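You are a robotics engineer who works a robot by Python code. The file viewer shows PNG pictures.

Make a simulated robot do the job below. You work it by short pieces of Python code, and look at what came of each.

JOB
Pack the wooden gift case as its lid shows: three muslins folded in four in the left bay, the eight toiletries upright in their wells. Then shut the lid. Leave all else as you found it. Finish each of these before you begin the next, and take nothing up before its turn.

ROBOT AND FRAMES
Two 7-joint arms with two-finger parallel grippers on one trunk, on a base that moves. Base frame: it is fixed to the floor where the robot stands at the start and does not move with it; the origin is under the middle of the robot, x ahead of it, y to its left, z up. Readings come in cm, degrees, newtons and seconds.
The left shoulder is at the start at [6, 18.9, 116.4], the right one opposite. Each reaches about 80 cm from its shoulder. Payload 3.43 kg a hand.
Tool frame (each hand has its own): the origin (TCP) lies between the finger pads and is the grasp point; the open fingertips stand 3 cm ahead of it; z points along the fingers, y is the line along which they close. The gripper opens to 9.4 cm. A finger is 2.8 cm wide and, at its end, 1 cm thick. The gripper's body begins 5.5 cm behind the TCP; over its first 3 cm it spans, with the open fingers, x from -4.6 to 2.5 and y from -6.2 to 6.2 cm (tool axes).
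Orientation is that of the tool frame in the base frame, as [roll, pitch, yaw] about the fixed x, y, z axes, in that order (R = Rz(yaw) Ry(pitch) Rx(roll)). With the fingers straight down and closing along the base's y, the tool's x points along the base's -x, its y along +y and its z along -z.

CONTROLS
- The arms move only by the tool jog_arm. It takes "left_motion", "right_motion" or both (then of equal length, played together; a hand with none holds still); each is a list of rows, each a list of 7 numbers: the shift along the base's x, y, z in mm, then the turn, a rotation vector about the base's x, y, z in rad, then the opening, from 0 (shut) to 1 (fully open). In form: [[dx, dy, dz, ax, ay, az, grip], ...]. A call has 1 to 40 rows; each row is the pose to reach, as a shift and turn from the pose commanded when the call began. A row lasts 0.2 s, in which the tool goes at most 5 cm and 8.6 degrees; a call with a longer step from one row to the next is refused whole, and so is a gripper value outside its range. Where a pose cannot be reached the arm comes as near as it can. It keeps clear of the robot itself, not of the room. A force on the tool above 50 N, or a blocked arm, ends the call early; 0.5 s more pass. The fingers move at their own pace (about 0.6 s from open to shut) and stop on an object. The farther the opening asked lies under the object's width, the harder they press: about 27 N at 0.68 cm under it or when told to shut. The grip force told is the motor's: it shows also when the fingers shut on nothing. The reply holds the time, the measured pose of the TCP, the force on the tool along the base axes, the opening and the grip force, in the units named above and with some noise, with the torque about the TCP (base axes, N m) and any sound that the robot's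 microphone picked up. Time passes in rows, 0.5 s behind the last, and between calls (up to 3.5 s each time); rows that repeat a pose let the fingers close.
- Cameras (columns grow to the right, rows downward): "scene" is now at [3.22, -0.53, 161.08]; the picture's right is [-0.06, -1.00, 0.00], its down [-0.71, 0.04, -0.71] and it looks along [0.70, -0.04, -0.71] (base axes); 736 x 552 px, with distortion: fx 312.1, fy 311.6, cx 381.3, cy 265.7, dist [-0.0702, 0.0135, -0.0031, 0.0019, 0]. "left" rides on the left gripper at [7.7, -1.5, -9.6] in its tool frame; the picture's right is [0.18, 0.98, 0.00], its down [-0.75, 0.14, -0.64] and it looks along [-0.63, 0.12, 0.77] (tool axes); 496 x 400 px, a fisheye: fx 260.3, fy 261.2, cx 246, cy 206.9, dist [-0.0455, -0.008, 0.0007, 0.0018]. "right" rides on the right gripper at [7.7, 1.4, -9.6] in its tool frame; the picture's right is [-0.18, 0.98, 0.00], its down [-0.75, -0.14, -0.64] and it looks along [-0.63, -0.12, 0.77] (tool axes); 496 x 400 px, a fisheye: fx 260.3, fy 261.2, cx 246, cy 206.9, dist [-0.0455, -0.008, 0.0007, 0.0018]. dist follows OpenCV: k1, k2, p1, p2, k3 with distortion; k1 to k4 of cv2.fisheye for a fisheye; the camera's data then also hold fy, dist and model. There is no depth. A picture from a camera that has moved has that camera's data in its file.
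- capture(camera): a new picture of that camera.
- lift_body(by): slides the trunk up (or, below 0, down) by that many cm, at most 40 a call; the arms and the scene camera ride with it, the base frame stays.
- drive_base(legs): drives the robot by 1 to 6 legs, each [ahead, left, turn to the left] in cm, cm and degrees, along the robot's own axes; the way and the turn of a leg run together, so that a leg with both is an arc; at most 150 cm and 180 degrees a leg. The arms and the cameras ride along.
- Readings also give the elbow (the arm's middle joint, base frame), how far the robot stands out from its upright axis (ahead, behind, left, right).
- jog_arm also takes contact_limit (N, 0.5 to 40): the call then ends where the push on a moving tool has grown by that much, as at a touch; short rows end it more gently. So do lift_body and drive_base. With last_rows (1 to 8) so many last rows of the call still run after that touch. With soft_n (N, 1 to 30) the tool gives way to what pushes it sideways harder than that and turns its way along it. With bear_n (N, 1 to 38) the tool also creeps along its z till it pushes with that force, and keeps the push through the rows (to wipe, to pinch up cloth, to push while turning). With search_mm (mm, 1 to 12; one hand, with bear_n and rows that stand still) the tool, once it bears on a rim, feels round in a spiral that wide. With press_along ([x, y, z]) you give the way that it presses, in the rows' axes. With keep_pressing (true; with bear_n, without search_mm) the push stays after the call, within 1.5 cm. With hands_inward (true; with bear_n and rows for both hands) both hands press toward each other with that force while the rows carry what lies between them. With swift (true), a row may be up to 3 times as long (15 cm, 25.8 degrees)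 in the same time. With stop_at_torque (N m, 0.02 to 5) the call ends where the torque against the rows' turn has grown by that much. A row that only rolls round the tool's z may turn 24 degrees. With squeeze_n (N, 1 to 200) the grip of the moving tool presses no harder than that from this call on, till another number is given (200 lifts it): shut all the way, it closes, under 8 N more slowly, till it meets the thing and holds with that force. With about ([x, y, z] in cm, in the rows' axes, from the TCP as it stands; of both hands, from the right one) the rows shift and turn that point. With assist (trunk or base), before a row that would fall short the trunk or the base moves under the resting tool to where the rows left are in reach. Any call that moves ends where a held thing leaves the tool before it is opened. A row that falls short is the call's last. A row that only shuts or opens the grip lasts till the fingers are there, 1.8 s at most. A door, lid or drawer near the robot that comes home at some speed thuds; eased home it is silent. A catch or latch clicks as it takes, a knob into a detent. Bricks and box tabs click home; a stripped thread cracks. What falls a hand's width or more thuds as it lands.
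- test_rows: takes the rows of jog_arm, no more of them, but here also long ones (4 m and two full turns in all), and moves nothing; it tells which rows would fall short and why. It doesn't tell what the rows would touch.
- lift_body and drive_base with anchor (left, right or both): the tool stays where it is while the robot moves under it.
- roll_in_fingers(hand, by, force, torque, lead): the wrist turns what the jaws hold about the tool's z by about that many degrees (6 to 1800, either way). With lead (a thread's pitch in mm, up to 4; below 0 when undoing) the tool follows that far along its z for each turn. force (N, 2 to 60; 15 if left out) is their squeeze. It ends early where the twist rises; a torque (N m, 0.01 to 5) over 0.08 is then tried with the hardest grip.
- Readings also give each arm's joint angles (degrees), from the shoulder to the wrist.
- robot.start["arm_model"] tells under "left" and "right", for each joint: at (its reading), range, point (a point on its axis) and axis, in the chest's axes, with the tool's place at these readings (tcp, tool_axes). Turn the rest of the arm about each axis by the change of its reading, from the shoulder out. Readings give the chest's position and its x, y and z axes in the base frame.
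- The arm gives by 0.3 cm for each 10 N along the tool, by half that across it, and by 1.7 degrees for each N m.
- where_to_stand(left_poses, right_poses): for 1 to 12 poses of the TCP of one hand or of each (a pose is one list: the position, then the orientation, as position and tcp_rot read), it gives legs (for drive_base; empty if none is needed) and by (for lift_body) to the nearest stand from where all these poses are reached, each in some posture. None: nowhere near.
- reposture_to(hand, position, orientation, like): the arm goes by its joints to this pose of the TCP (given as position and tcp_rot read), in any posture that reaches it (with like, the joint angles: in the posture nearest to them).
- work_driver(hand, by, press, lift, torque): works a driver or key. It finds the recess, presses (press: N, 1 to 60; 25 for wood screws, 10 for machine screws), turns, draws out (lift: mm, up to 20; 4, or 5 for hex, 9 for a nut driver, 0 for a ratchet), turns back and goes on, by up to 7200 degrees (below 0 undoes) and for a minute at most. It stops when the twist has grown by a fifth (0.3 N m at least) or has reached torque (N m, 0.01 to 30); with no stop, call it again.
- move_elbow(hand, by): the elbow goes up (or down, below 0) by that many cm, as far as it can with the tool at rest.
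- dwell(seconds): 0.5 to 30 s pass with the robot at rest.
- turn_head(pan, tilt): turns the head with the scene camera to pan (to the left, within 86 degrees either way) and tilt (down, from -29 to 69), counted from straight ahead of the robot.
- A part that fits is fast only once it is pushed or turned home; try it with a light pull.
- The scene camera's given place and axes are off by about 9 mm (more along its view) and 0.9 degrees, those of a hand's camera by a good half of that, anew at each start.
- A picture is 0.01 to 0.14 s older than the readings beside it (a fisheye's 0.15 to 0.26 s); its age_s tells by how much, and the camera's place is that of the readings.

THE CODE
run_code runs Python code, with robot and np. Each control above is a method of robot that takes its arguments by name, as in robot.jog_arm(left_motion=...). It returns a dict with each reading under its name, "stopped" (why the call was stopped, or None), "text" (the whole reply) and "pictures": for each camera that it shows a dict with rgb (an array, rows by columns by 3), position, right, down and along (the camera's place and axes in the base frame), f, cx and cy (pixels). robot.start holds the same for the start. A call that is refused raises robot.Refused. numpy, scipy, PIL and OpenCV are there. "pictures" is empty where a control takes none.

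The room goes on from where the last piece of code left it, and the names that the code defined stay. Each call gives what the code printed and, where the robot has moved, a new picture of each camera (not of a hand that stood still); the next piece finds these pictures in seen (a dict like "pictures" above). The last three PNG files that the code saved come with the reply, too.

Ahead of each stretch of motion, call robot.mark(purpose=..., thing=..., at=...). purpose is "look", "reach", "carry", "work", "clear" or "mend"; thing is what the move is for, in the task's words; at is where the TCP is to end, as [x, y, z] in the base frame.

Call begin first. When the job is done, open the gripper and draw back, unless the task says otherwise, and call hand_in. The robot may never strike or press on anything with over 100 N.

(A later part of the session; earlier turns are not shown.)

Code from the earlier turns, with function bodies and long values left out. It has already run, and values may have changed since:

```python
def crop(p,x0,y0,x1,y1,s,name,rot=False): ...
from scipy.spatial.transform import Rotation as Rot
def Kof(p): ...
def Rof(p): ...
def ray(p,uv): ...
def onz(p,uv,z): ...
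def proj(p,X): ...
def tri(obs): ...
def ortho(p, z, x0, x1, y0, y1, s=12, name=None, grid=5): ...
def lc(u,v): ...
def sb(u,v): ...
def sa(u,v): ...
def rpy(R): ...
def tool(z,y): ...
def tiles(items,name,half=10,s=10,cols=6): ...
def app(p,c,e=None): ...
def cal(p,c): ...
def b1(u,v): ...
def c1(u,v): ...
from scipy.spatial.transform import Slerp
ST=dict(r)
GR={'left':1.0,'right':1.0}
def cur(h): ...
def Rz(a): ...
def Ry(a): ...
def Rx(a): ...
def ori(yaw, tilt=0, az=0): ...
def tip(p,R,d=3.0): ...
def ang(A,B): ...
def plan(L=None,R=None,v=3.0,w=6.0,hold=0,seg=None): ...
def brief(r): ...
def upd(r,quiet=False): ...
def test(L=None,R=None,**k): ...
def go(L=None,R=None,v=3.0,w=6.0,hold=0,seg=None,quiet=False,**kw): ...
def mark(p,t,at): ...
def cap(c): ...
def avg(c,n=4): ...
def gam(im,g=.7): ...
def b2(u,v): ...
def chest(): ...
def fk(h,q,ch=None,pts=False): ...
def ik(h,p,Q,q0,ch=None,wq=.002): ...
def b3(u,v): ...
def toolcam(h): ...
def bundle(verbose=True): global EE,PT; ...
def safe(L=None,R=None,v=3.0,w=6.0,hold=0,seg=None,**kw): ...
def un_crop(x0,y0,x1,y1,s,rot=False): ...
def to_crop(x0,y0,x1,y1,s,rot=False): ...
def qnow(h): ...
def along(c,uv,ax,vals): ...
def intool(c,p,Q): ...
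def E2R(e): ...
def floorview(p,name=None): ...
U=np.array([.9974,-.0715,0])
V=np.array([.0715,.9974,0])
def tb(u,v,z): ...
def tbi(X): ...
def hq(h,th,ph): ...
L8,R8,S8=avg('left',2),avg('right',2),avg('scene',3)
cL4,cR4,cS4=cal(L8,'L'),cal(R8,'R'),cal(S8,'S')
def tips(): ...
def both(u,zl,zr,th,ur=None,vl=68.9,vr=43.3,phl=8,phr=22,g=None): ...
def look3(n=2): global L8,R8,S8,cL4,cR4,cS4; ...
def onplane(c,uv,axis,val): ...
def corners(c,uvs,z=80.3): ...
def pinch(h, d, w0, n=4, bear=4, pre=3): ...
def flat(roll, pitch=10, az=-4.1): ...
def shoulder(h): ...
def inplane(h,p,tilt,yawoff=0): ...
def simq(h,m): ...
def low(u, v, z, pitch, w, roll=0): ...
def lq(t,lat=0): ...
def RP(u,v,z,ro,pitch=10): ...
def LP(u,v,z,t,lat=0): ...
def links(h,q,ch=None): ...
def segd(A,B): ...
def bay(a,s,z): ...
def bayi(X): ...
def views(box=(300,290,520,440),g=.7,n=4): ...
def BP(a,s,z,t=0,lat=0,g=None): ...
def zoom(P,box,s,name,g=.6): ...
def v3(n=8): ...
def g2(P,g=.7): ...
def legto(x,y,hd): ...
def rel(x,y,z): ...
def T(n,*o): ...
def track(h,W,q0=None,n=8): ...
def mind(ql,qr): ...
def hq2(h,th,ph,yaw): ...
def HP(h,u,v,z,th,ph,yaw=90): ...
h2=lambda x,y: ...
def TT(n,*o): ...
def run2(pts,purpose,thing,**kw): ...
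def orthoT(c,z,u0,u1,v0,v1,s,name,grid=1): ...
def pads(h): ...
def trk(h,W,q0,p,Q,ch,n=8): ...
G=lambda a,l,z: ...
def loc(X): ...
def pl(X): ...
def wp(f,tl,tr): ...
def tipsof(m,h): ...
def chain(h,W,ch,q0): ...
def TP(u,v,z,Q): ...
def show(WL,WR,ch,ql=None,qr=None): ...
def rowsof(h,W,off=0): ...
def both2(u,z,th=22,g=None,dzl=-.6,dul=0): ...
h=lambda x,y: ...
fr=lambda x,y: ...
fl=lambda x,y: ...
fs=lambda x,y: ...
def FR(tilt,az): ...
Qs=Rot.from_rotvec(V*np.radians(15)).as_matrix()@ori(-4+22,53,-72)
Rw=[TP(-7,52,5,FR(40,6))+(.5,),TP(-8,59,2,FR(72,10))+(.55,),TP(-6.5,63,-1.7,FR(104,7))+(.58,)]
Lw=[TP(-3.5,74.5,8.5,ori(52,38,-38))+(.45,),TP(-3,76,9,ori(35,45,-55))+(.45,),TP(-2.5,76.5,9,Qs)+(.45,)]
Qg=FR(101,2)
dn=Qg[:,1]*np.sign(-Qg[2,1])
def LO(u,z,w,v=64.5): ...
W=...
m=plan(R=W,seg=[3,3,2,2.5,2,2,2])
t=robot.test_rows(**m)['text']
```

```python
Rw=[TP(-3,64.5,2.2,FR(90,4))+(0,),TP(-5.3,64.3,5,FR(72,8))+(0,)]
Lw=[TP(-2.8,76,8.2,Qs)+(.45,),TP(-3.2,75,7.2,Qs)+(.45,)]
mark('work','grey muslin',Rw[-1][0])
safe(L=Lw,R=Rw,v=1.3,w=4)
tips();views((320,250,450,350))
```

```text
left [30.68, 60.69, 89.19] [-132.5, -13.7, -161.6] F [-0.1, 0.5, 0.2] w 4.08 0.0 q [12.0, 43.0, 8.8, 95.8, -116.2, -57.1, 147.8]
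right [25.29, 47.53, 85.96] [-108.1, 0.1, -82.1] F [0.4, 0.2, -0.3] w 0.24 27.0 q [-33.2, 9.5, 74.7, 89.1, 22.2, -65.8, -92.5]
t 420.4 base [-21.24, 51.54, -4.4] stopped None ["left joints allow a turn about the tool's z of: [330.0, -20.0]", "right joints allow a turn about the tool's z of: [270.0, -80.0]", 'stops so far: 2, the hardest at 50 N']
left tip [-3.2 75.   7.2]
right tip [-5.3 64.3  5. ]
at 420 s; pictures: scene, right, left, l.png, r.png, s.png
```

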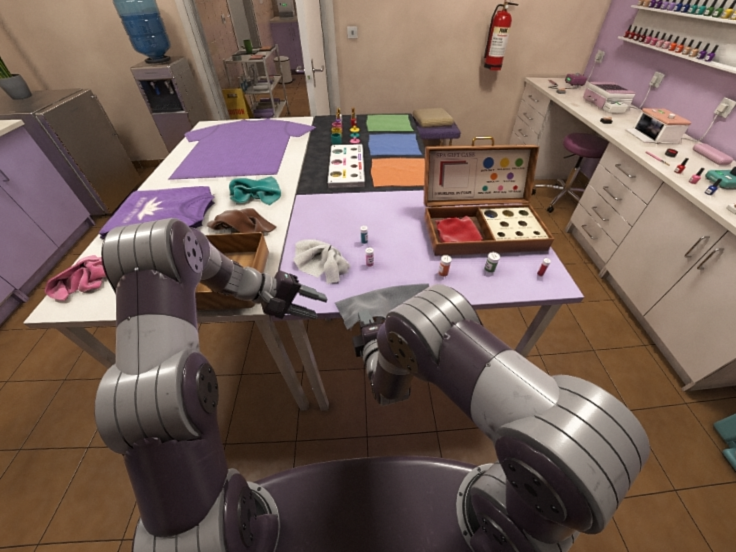

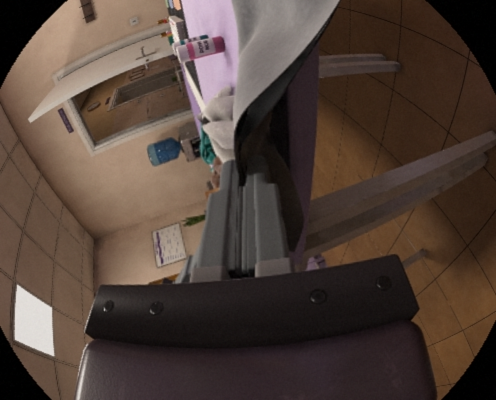

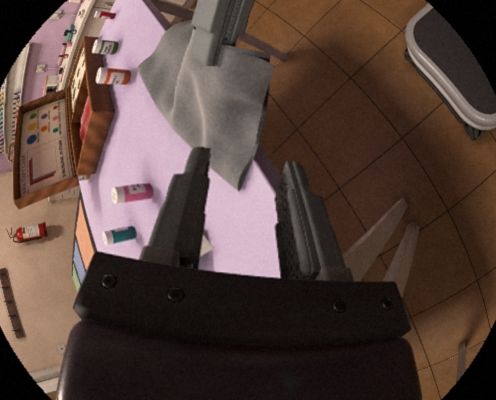

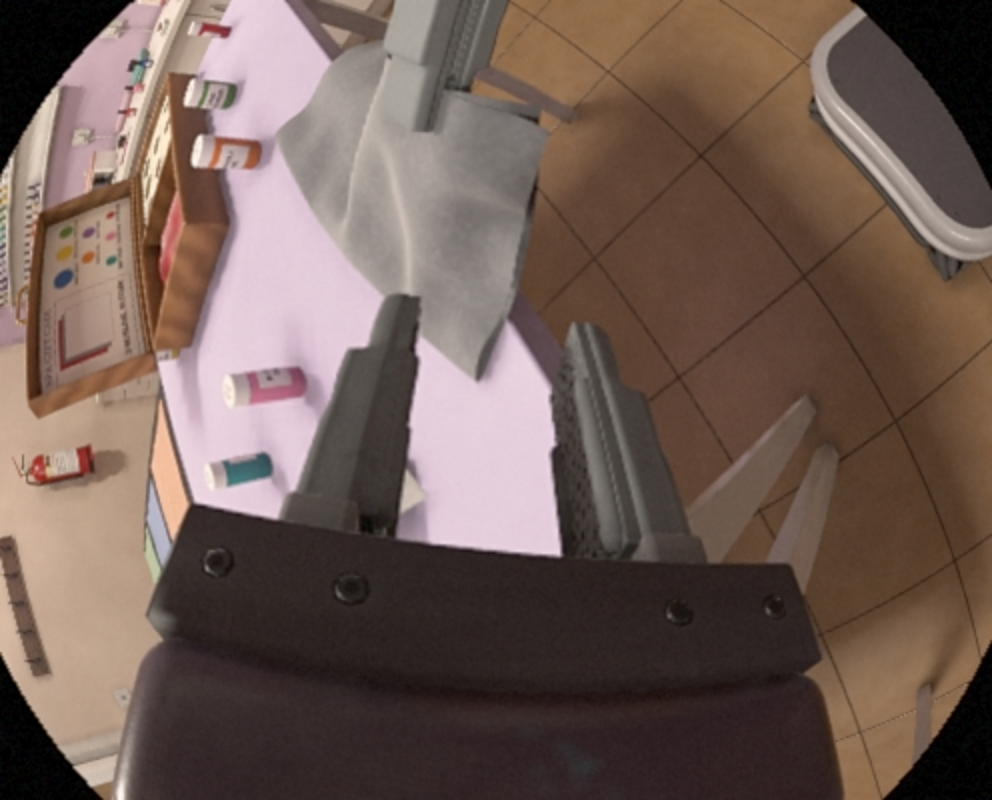

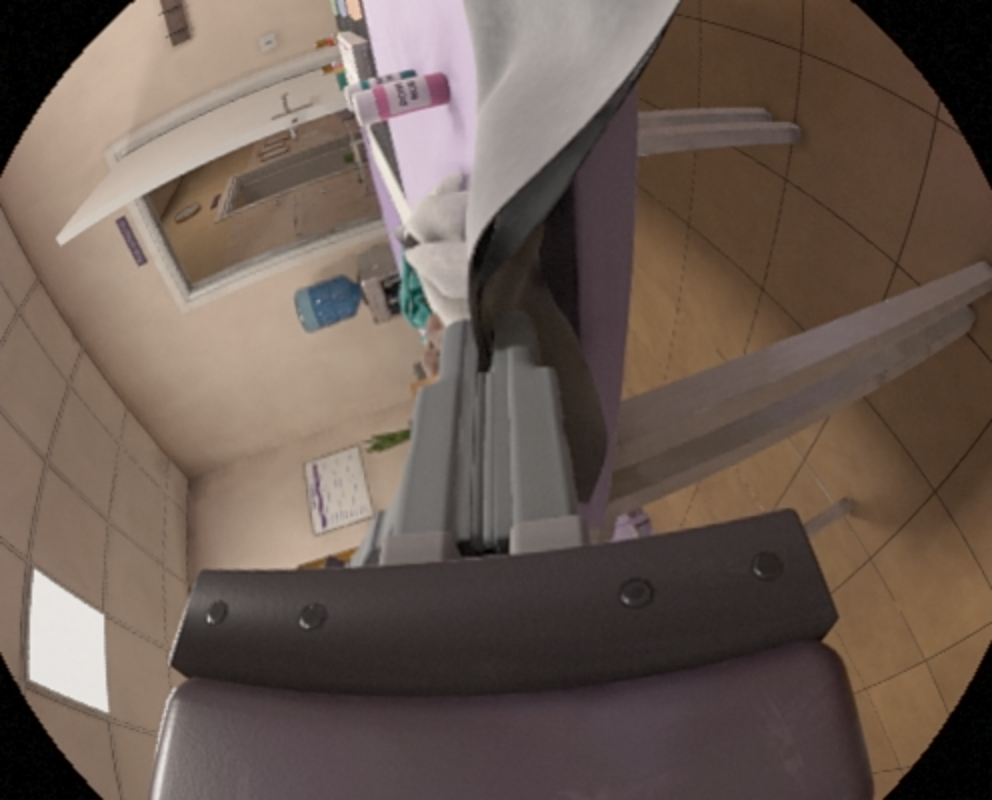

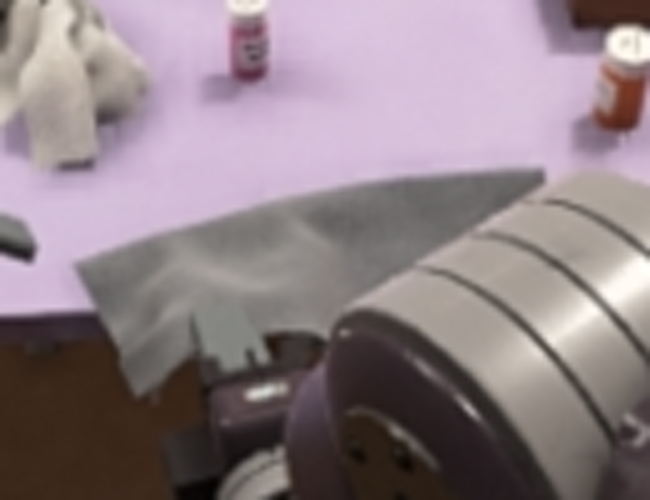

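```python
look3(10);zoom(L8,(180,20,310,200),6,'l.png',.55);zoom(S8,(325,285,385,340),16,'s.png',.45);zoom(R8,(220,0,350,280),4,'r.png',.45)
print(tbi(cL4['position']),tbi(cR4['position']),tbi(cS4['position']))
```

```text
[-11.4  80.5  18.3] [-15.7  53.9   7.4] [-51.4  63.5  69.3]
at 420 s; pictures: l.png, s.png, r.png
```

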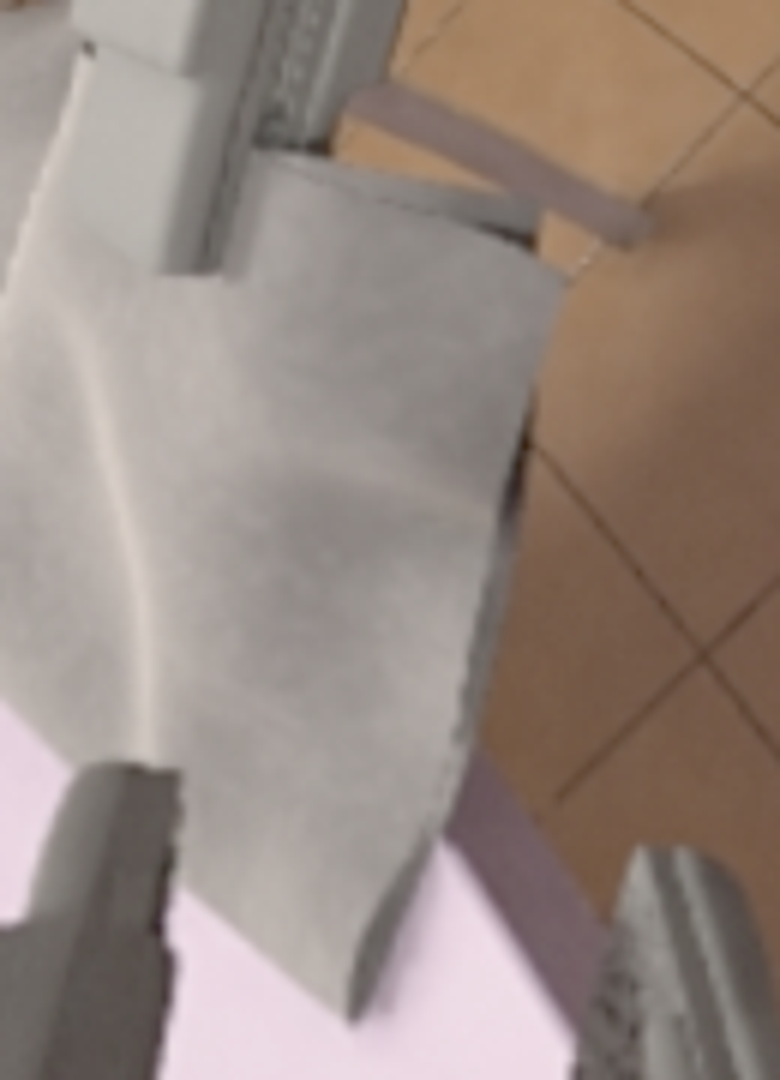

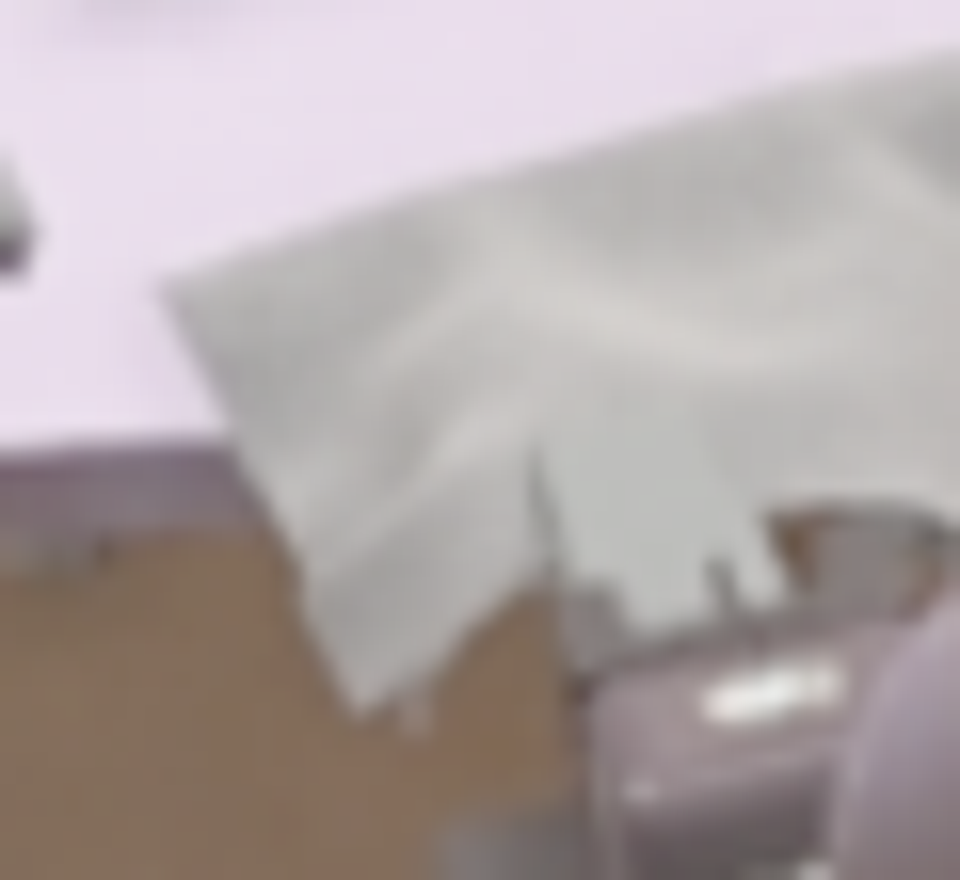

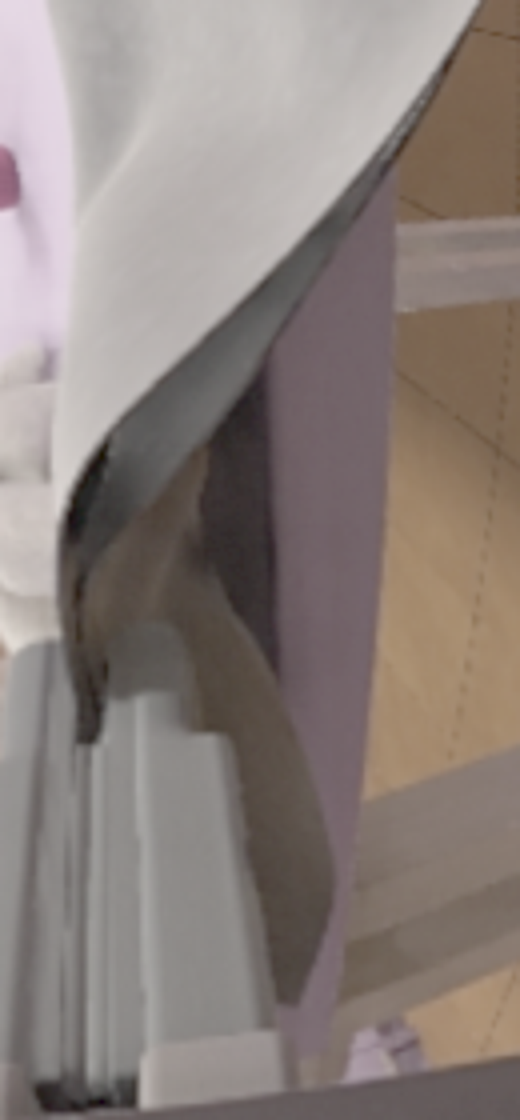

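```python
fl=lambda x,y:(180+(x+.5)/6-.5,20+(y+.5)/6-.5);fs=lambda x,y:(325+(x+.5)/16-.5,285+(y+.5)/16-.5);fr=lambda x,y:(220+(x+.5)/4-.5,(y+.5)/4-.5)
def pl(X):
    a=proj(cL4,X);b=proj(cS4,X);c=proj(cR4,X);pp,QQ=cur('left')
    print('   L',((a-[180,20]+.5)*6).round(),'S',((b-[325,285]+.5)*16).round(),'R',((c-[220,0]+.5)*4).round(),'Ltool',(QQ.T@(X-pp)).round(1))
for nm,o in [('spine',[(cL4,fl(352,1022)),(cS4,fs(158,285))]),('top c',[(cL4,fl(568,280)),(cS4,fs(360,718))]),('bot c',[(cL4,fl(543,208)),(cS4,fs(420,730))]),('bot c R',[(cL4,fl(543,208)),(cR4,fr(298,1005))]),('mid',[(cL4,fl(500,510)),(cS4,fs(297,580))]),('mid2',[(cL4,fl(462,680)),(cS4,fs(262,500))]),('botmid',[(cL4,fl(505,600)),(cR4,fr(333,880))])]:
    X=TT(nm,*o);pl(X)
print(tbi(onz(cL4,fl(440,840),80)),tbi(onz(cL4,fl(352,1022),80.8)))
```

```text
spine [ 3.1 72.3  0.4] 1.2
   L [ 359. 1018.] S [158. 278.] R [197. 666.] Ltool [-6.3  0.7 10.4]
top c [-7.8 68.5  3. ] 1.2
   L [576. 278.] S [363. 713.] R [298. 953.] Ltool [ 5.5  1.3 10. ]
bot c [-8.2 67.6  3.2] 0.7
   L [548. 207.] S [422. 727.] R [301. 948.] Ltool [ 6.3  0.8 10.5]
bot c R [-8.6 68.1  3.7] 4.0
   L [567. 201.] S [386. 732.] R [284. 993.] Ltool [6.5 0.9 9.7]
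mid [-4.8 69.6  2.4] 0.4
   L [503. 510.] S [298. 579.] R [255. 848.] Ltool [ 2.3  1.1 10. ]
mid2 [-2.4 70.3  1.4] 0.8
   L [468. 678.] S [264. 496.] R [252. 768.] Ltool [-0.4  1.2 10.5]
botmid [-4.6 70.5  1.5] 11.6
   L [575. 580.] S [245. 605.] R [294. 854.] Ltool [1.5 2.2 9.9]
[ 0.3 71.   0. ] [ 3.  72.4  0.8]
at 420 s; pictures: none, as the robot has not moved
```

```python
def frame(z,xh):
    z=np.array(z,float);z/=np.linalg.norm(z);x=np.array(xh,float);x-=z*(x@z);x/=np.linalg.norm(x);return np.c_[x,np.cross(z,x),z]
tv=lambda a,b,c:a*U+b*V+np.array([0,0,c])
xe=tv(-.92,-.32,.22);xe/=np.linalg.norm(xe);zin=tv(.33,-.94,0);zin-=xe*(zin@xe);zin/=np.linalg.norm(zin);nn=np.cross(xe,zin);nn*=np.sign(nn[2])
Qg=frame(zin*np.cos(np.radians(23))-nn*np.sin(np.radians(23)),xe);print(Qg.round(2))
W=[TP(-3.6,73.3,2.6,Qg)+(.49,),TP(-1.75,67.8,1.9,Qg)+(.49,)]
m=plan(L=W,seg=[4,4]);m['left_motion'].append(m['left_motion'][-1][:6]+[0])
sl=simq('left',m);print(sl[-1],mind(sl[-1][0],qnow('right')))
t=robot.test_rows(**m)['text'];print(t)
if 'every row' in t:
    mark('reach','grey muslin',W[-1][0]);upd(robot.jog_arm(**m,contact_limit=8));GR['left']=0
    tips();look3(8);zoom(L8,(130,0,360,220),4,'l.png',.55);zoom(S8,(315,280,385,340),14,'s.png',.45);zoom(R8,(200,0,370,280),4,'r.png',.45)
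```

```text
[[-0.94 -0.3   0.16]
 [-0.25  0.32 -0.91]
 [ 0.22 -0.9  -0.38]]
([7.0, 57.0, 16.0, 88.0, -92.0, -67.0, 125.0], 0.0) (15.8, 6, 6)
every row is in reach
left [31.35, 53.87, 83.12] [-112.9, -13.1, -164.8] F [-0.2, 0.4, 2.9] w 0.3 6.8 q [7.4, 56.6, 15.6, 88.4, -91.7, -66.9, 125.1]
right [25.27, 47.42, 85.91] [-108.3, 0.0, -82.1] F [0.2, 0.3, -3.6] w 0.24 27.4 q [-33.1, 9.5, 74.7, 89.2, 22.1, -65.6, -92.6]
t 430.6 base [-21.24, 51.54, -4.4] stopped None ["left joints allow a turn about the tool's z of: [310.0, -50.0]", 'stops so far: 2, the hardest at 50 N']
left tip [-1.8 67.8  2. ]
right tip [-5.3 64.2  5. ]
at 431 s; pictures: scene, left, l.png, s.png, r.png
```

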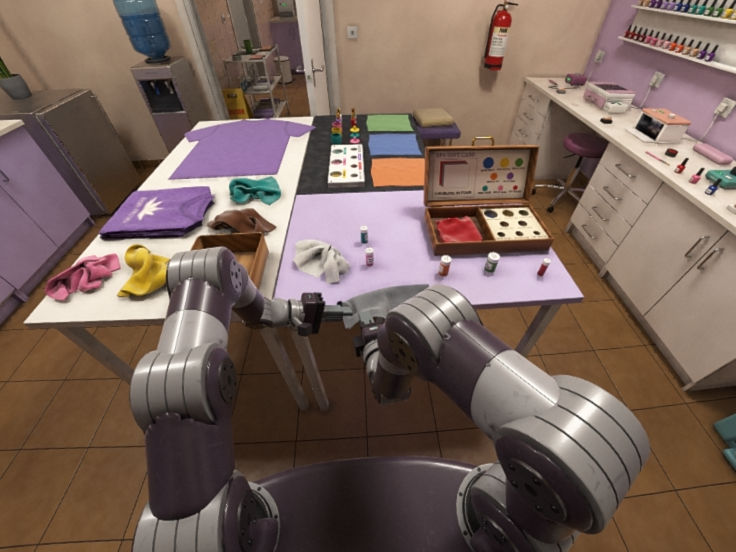

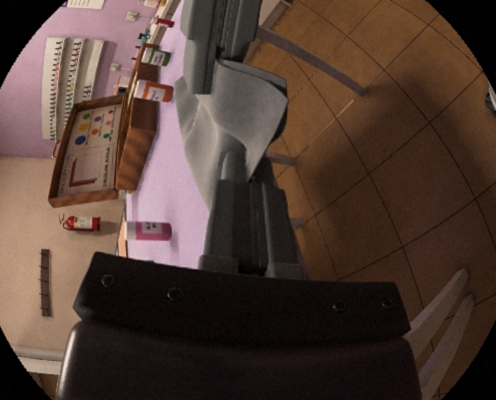

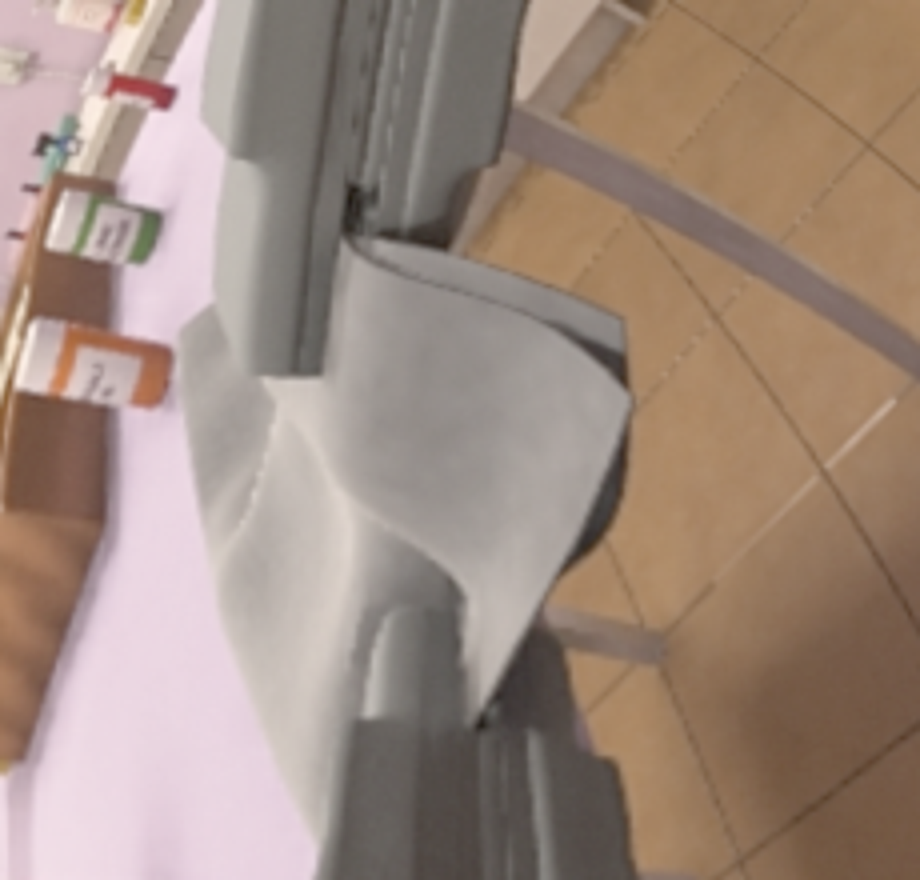

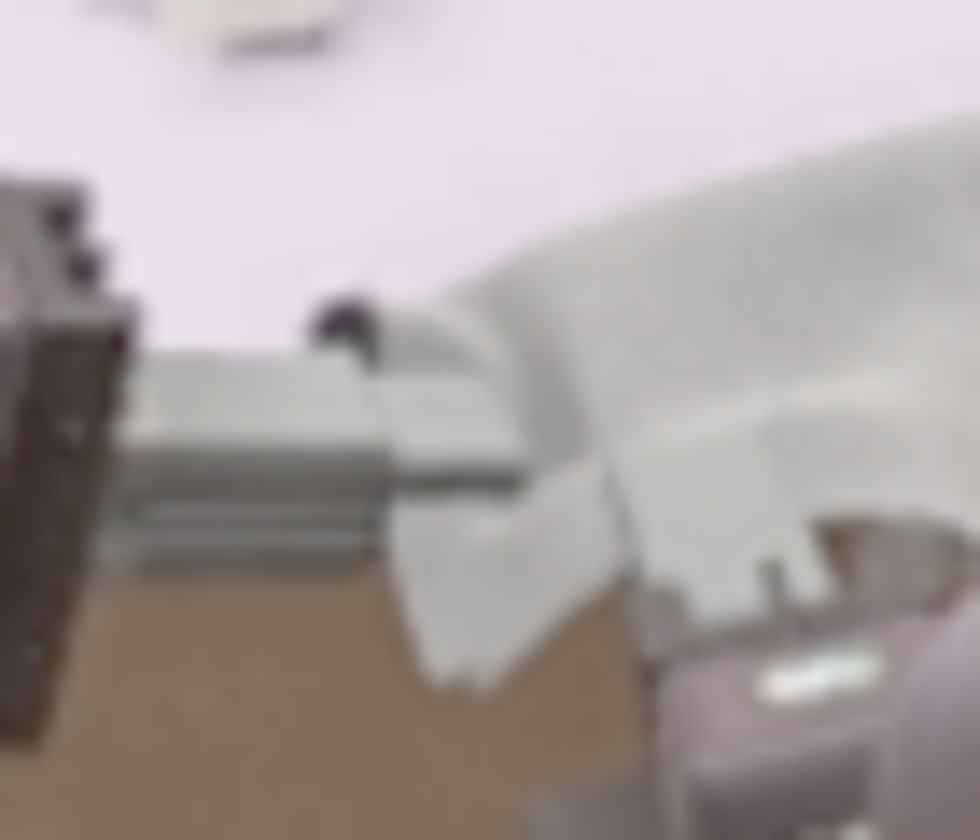

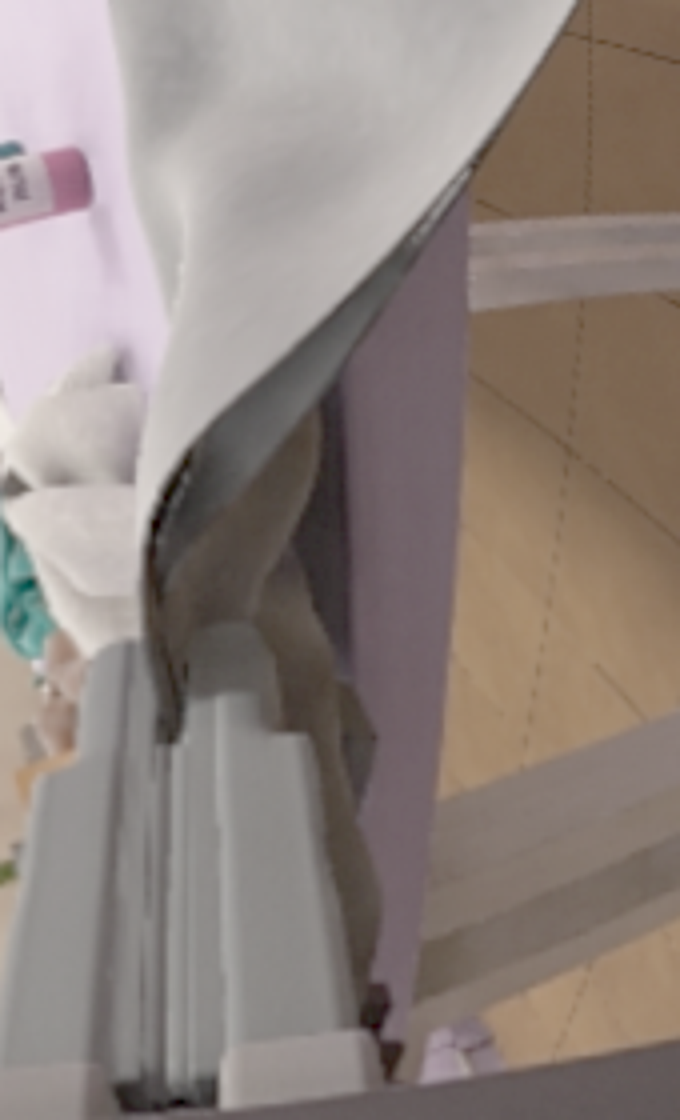

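```python
pl_,Ql_=cur('left');pr,Qr=cur('right')
Qe=ori(-4+8,22,-50);sL=Slerp([0,1],Rot.from_matrix([Ql_,Qe]))
Lw=[(pl_,Ql_,0),(pl_+[0,0,.3],Ql_,0),TP(1,64,7,sL(.45).as_matrix())+(0,),TP(3,58,14,Qe)+(0,)]
Rw=[(pr+[0,0,-.3],Qr,.25),TP(-11,63,6.5,FR(68,9))+(.3,),TP(-12,50,10,FR(50,2))+(.4,),TP(-10,38,14,FR(36,-10))+(.5,)]
m=plan(L=Lw,R=Rw,seg=[1,3,5,5])
sl=simq('left',m);sr=simq('right',m)
for a,b in list(zip(sl,sr))[::2]: print(a,b,mind(a[0],b[0])[0])
t=robot.test_rows(**m)['text'];print(t)
if 'every row' in t:
    mark('carry','grey muslin',Lw[-1][0]);upd(robot.jog_arm(**m));GR['right']=.5
    views((300,220,480,350))
```

```text
([7.0, 57.0, 15.0, 88.0, -92.0, -67.0, 125.0], 0.0) ([-33.0, 10.0, 75.0, 89.0, 22.0, -66.0, -93.0], 0.0) 16.3
([7.0, 57.0, 15.0, 88.0, -92.0, -67.0, 125.0], 0.0) ([-35.0, 6.0, 75.0, 94.0, 23.0, -66.0, -92.0], 0.0) 17.5
([7.0, 55.0, 15.0, 89.0, -92.0, -65.0, 126.0], 0.0) ([-37.0, -3.0, 73.0, 106.0, 25.0, -64.0, -91.0], 0.0) 21.2
([3.0, 50.0, 13.0, 91.0, -96.0, -55.0, 130.0], 0.0) ([-27.0, -11.0, 67.0, 117.0, 19.0, -52.0, -92.0], 0.0) 24.4
([-3.0, 45.0, 9.0, 92.0, -104.0, -46.0, 140.0], 0.0) ([-10.0, -17.0, 59.0, 124.0, 4.0, -38.0, -91.0], 0.0) 26.7
([-10.0, 43.0, 3.0, 91.0, -121.0, -37.0, 158.0], 0.0) ([1.0, -18.0, 51.0, 125.0, -7.0, -24.0, -86.0], 0.0) 27.5
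([-16.0, 47.0, -12.0, 97.0, -138.0, -31.0, 172.0], 2.34) ([10.0, -11.0, 38.0, 125.0, -24.0, -12.0, -72.0], 0.0) 28.0
([-19.0, 45.0, -12.0, 98.0, -142.0, -28.0, 172.0], 5.73) ([14.0, 2.0, 18.0, 130.0, -41.0, -8.0, -56.0], 0.0) 27.5
left hand would fall short: row 13, 14, 15 (row 13: joint 7 at its end (1 is at the shoulder); short by 2.1 cm and 6.0 degrees; another posture of the arm reaches the last pose; with assist the robot looks for a place from which the rows are in reach)
at 431 s; pictures: scene
```

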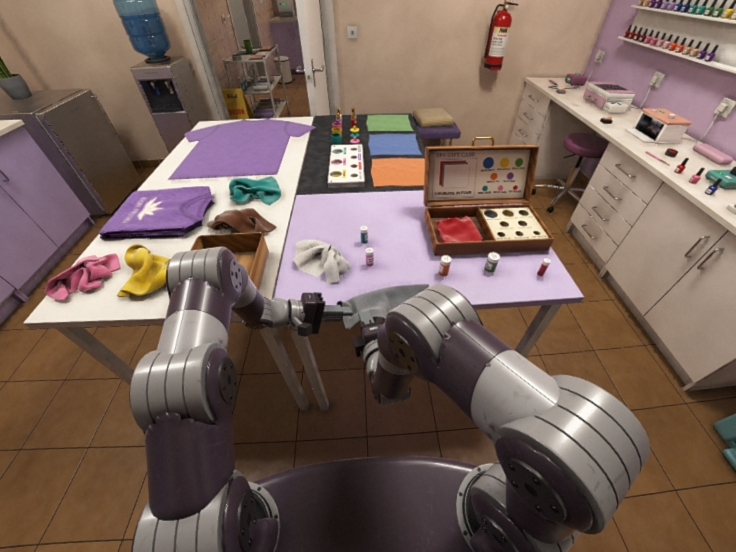

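```python
Lw=[(pl_,Ql_,0),(pl_+[0,0,.3],Ql_,0),TP(0,66,4.5,sL(.2).as_matrix())+(0,),TP(1.5,64.5,6.5,sL(.4).as_matrix())+(0,)]
Rw=[(pr+[0,0,-.3],Qr,.25),TP(-11,63,6.5,FR(68,9))+(.3,),TP(-12,52,8,FR(52,3))+(.4,),TP(-10,42,9,FR(40,-7))+(.5,)]
mark('carry','grey muslin',Lw[-1][0])
safe(L=Lw,R=Rw,seg=[1,3,4,4])
views((300,220,480,350))
```

```text
left [34.34, 49.81, 88.44] [-132.4, -1.6, -165.7] F [-0.1, 0.2, -0.2] w 0.27 5.6 q [-3.0, 45.4, 10.8, 88.8, -104.5, -45.9, 140.8]
right [19.87, 26.34, 91.37] [-139.7, 0.0, -97.0] F [-0.1, 0.5, -0.6] w 4.65 0.0 q [6.9, -9.7, 49.7, 118.6, -8.0, -19.1, -85.5]
t 434.3 base [-21.24, 51.54, -4.4] stopped None ["left joints allow a turn about the tool's z of: [330.0, -30.0]", "right joints allow a turn about the tool's z of: [260.0, -90.0]", 'stops so far: 2, the hardest at 50 N']
at 435 s; pictures: scene, right, left, l.png, r.png, s.png
```

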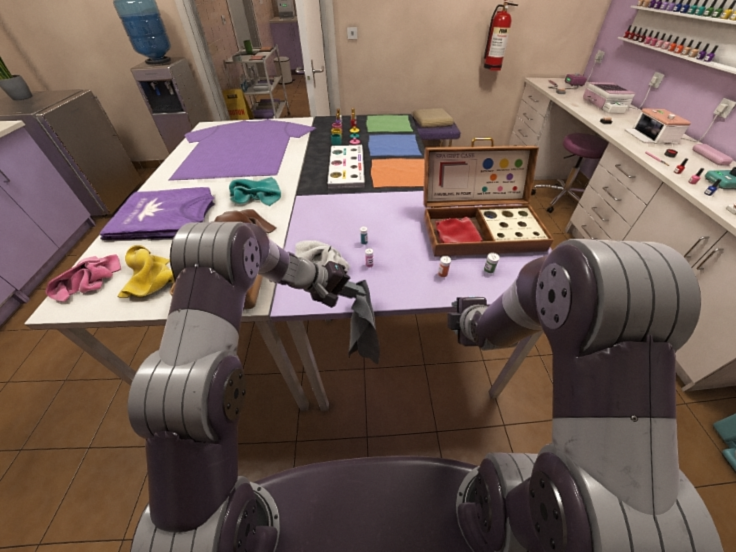

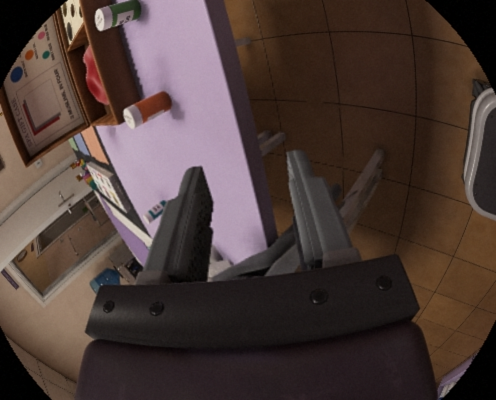

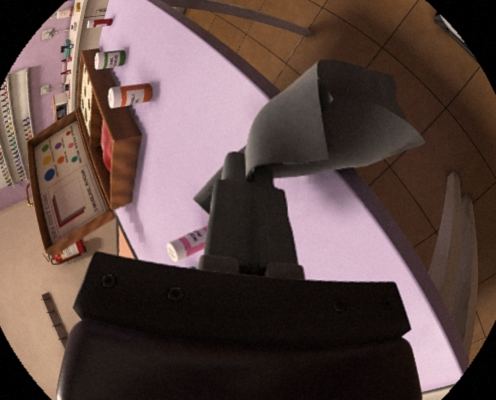

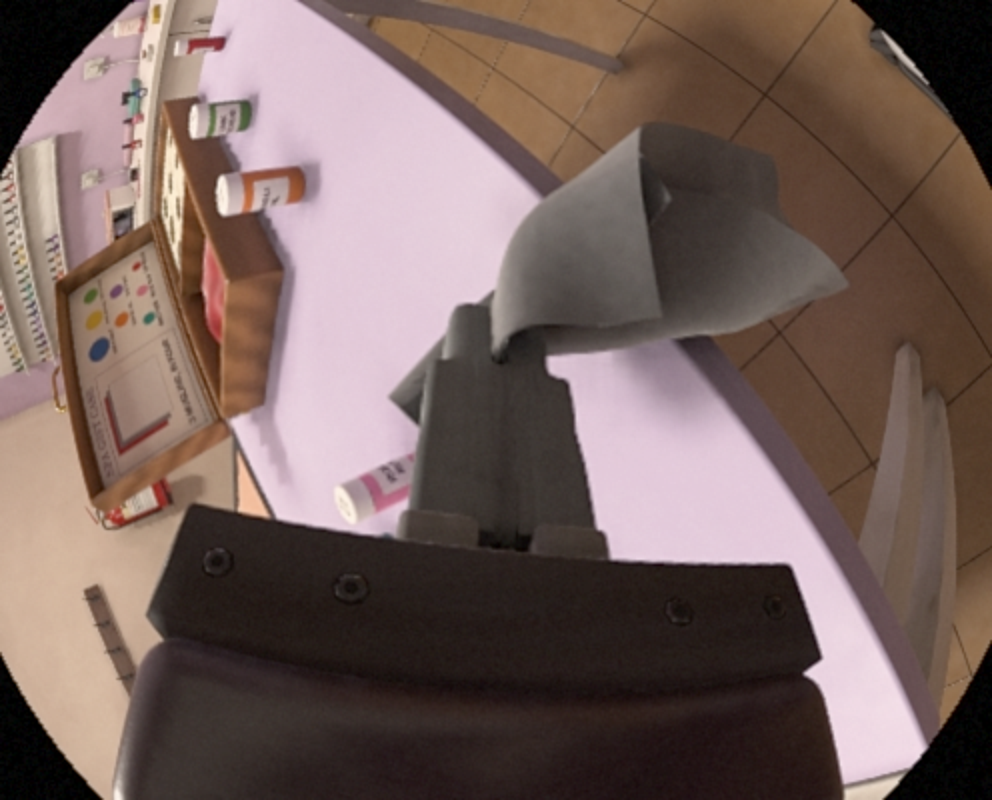

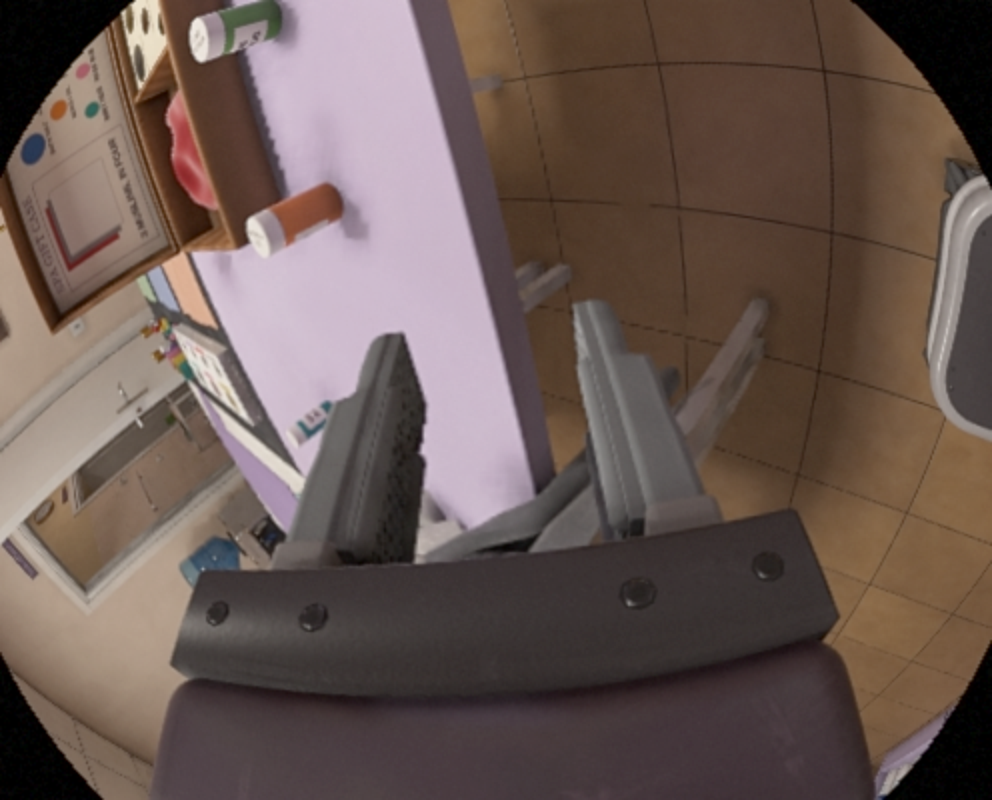

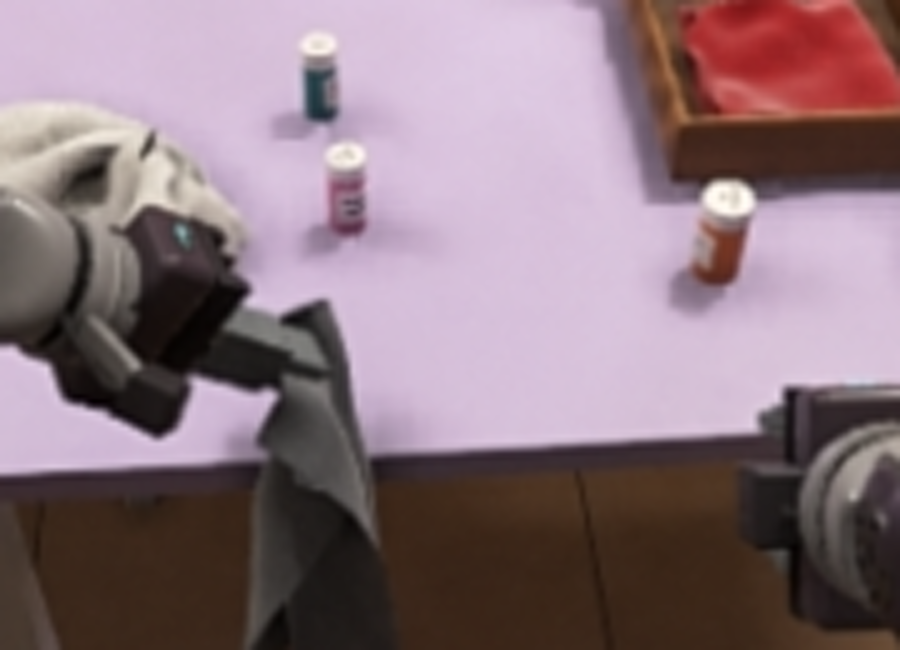

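```python
mark('carry','grey muslin',tb(-5,68,30))
upd(robot.lift_body(by=124-ST['chest position'][2],anchor='left'))
pl_,Ql_=cur('left');pr,Qr=cur('right')
L=links('left',qnow('left'));print(L.round(1))
for tl,az in ((20,-15),(24,-10),(16,-15),(24,-25)):
    Lw=[TP(-2,65.5,7.5,ori(5,(tl+45)/2-3,-45))+(0,),TP(-4,67,9,ori(0,tl,az))+(0,),TP(-5,68,20,ori(-4,9,az))+(0,),TP(-5.5,68,32,ori(-4,4,-4))+(0,)]
    m=plan(L=Lw,v=2.5,w=5);sl=simq('left',m)
    print(tl,az,[(int(a[0][4]),int(a[0][5]),int(a[0][6])) for a in sl[::2]],sl[-1][1],robot.test_rows(**m)['text'])
```

```text
left [34.42, 49.82, 88.35] [-132.4, -1.6, -165.8] F [-0.2, 0.4, -0.5] w 0.27 5.6 q [-3.0, 71.5, 13.2, 72.5, -92.3, -44.1, 123.5]
right [19.94, 26.29, 109.93] [-139.7, 0.0, -96.9] F [0.1, 0.1, -0.5] w 4.65 0.1 q [7.0, -7.6, 43.3, 122.4, -8.5, -18.6, -85.2]
t 439.2 base [-21.24, 51.54, -4.4] stopped None ['stops so far: 2, the hardest at 50 N']
[[-13.6  70.1 112.9]
 [-13.6  70.  122.9]
 [  1.4  68.2 127.9]
 [ 17.4  66.2 125.9]
 [ 23.9  65.4 119.2]
 [ 30.9  64.5 102.3]
 [ 32.1  59.5  97.6]
 [ 33.4  53.7  92.2]]
20 -15 [(-92, -42, 122), (-84, -33, 112), (-71, -23, 98), (-55, -14, 82), (-54, -2, 80), (-47, 4, 71), (-8, 15, 30), (-3, 28, 23), (-2, 39, 22), (-2, 50, 22)] 0.0 every row is in reach
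24 -10 [(-91, -42, 122), (-83, -34, 110), (-69, -25, 95), (-50, -17, 76), (-41, -4, 68), (-46, 10, 72), (-19, 14, 42), (-5, 29, 26), (-3, 40, 23), (-2, 49, 22), (-2, 55, 21)] 0.0 every row is in reach
16 -15 [(-92, -42, 123), (-86, -33, 114), (-77, -24, 104), (-65, -14, 92), (-69, -4, 95), (-41, 4, 66), (-10, 12, 33), (-4, 23, 24), (-3, 34, 22), (-2, 44, 22), (-2, 51, 22)] 0.0 every row is in reach
24 -25 [(-92, -42, 122), (-83, -34, 111), (-69, -25, 95), (-50, -17, 76), (-43, -6, 68), (-46, -1, 68), (2, 17, 19), (0, 31, 20), (-1, 41, 21), (-2, 51, 21)] 0.0 every row is in reach
at 439 s; pictures: scene, right
```

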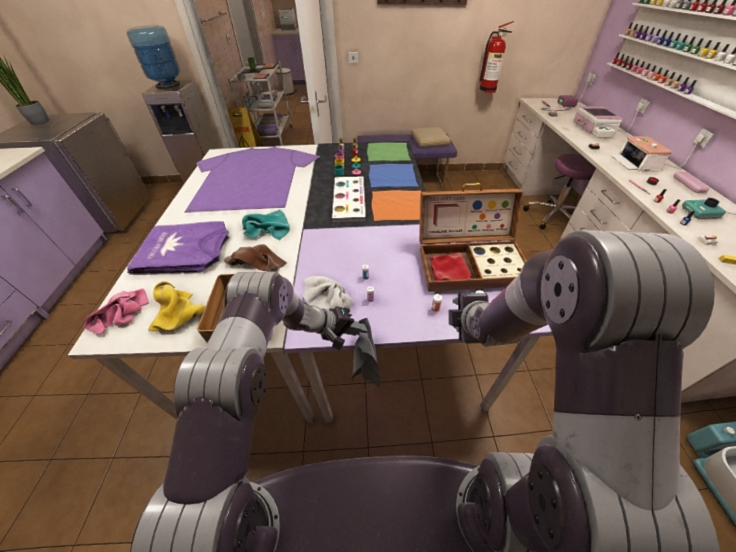

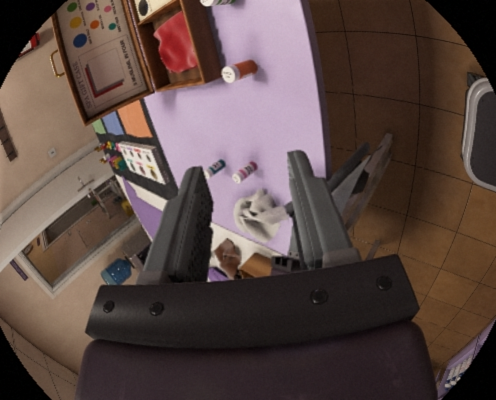

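```python
tl,az=20,-15
Lw=[TP(-2,65.5,7.5,ori(5,(tl+45)/2-3,-45))+(0,),TP(-4,67,9,ori(0,tl,az))+(0,),TP(-5,68,20,ori(-4,9,az))+(0,),TP(-5.5,68,31.5,ori(-4,4,-4))+(0,)]
Pr=rel(37,-28,111);Qr2=ori(60,38,-10)
sR=Slerp([0,1],Rot.from_matrix([Qr,Qr2]));Rw=[(pr+(Pr-pr)*f,sR(f).as_matrix(),.5) for f in (.2,.45,.75,1)]
mark('carry','grey muslin',Lw[-1][0])
safe(L=Lw,R=Rw,v=2.5,w=5,hold=2)
views((280,250,440,400))
```

```text
left [27.99, 51.59, 114.57] [179.9, 4.0, 175.8] F [-0.4, -0.1, -0.5] w 0.24 5.6 q [-20.6, 34.7, -4.5, 95.4, -1.9, 50.6, 21.6]
right [13.49, 20.79, 111.01] [-143.6, 12.1, -116.3] F [0.4, 0.1, -0.2] w 4.65 0.2 q [24.2, -5.9, 29.6, 138.4, -30.7, -21.7, -55.5]
t 444.1 base [-21.24, 51.54, -4.4] stopped None ["left joints allow a turn about the tool's z of: [190.0, -150.0]", "right joints allow a turn about the tool's z of: [230.0, -130.0]", 'stops so far: 2, the hardest at 50 N']
at 444 s; pictures: scene, right, left, l.png, r.png, s.png
```

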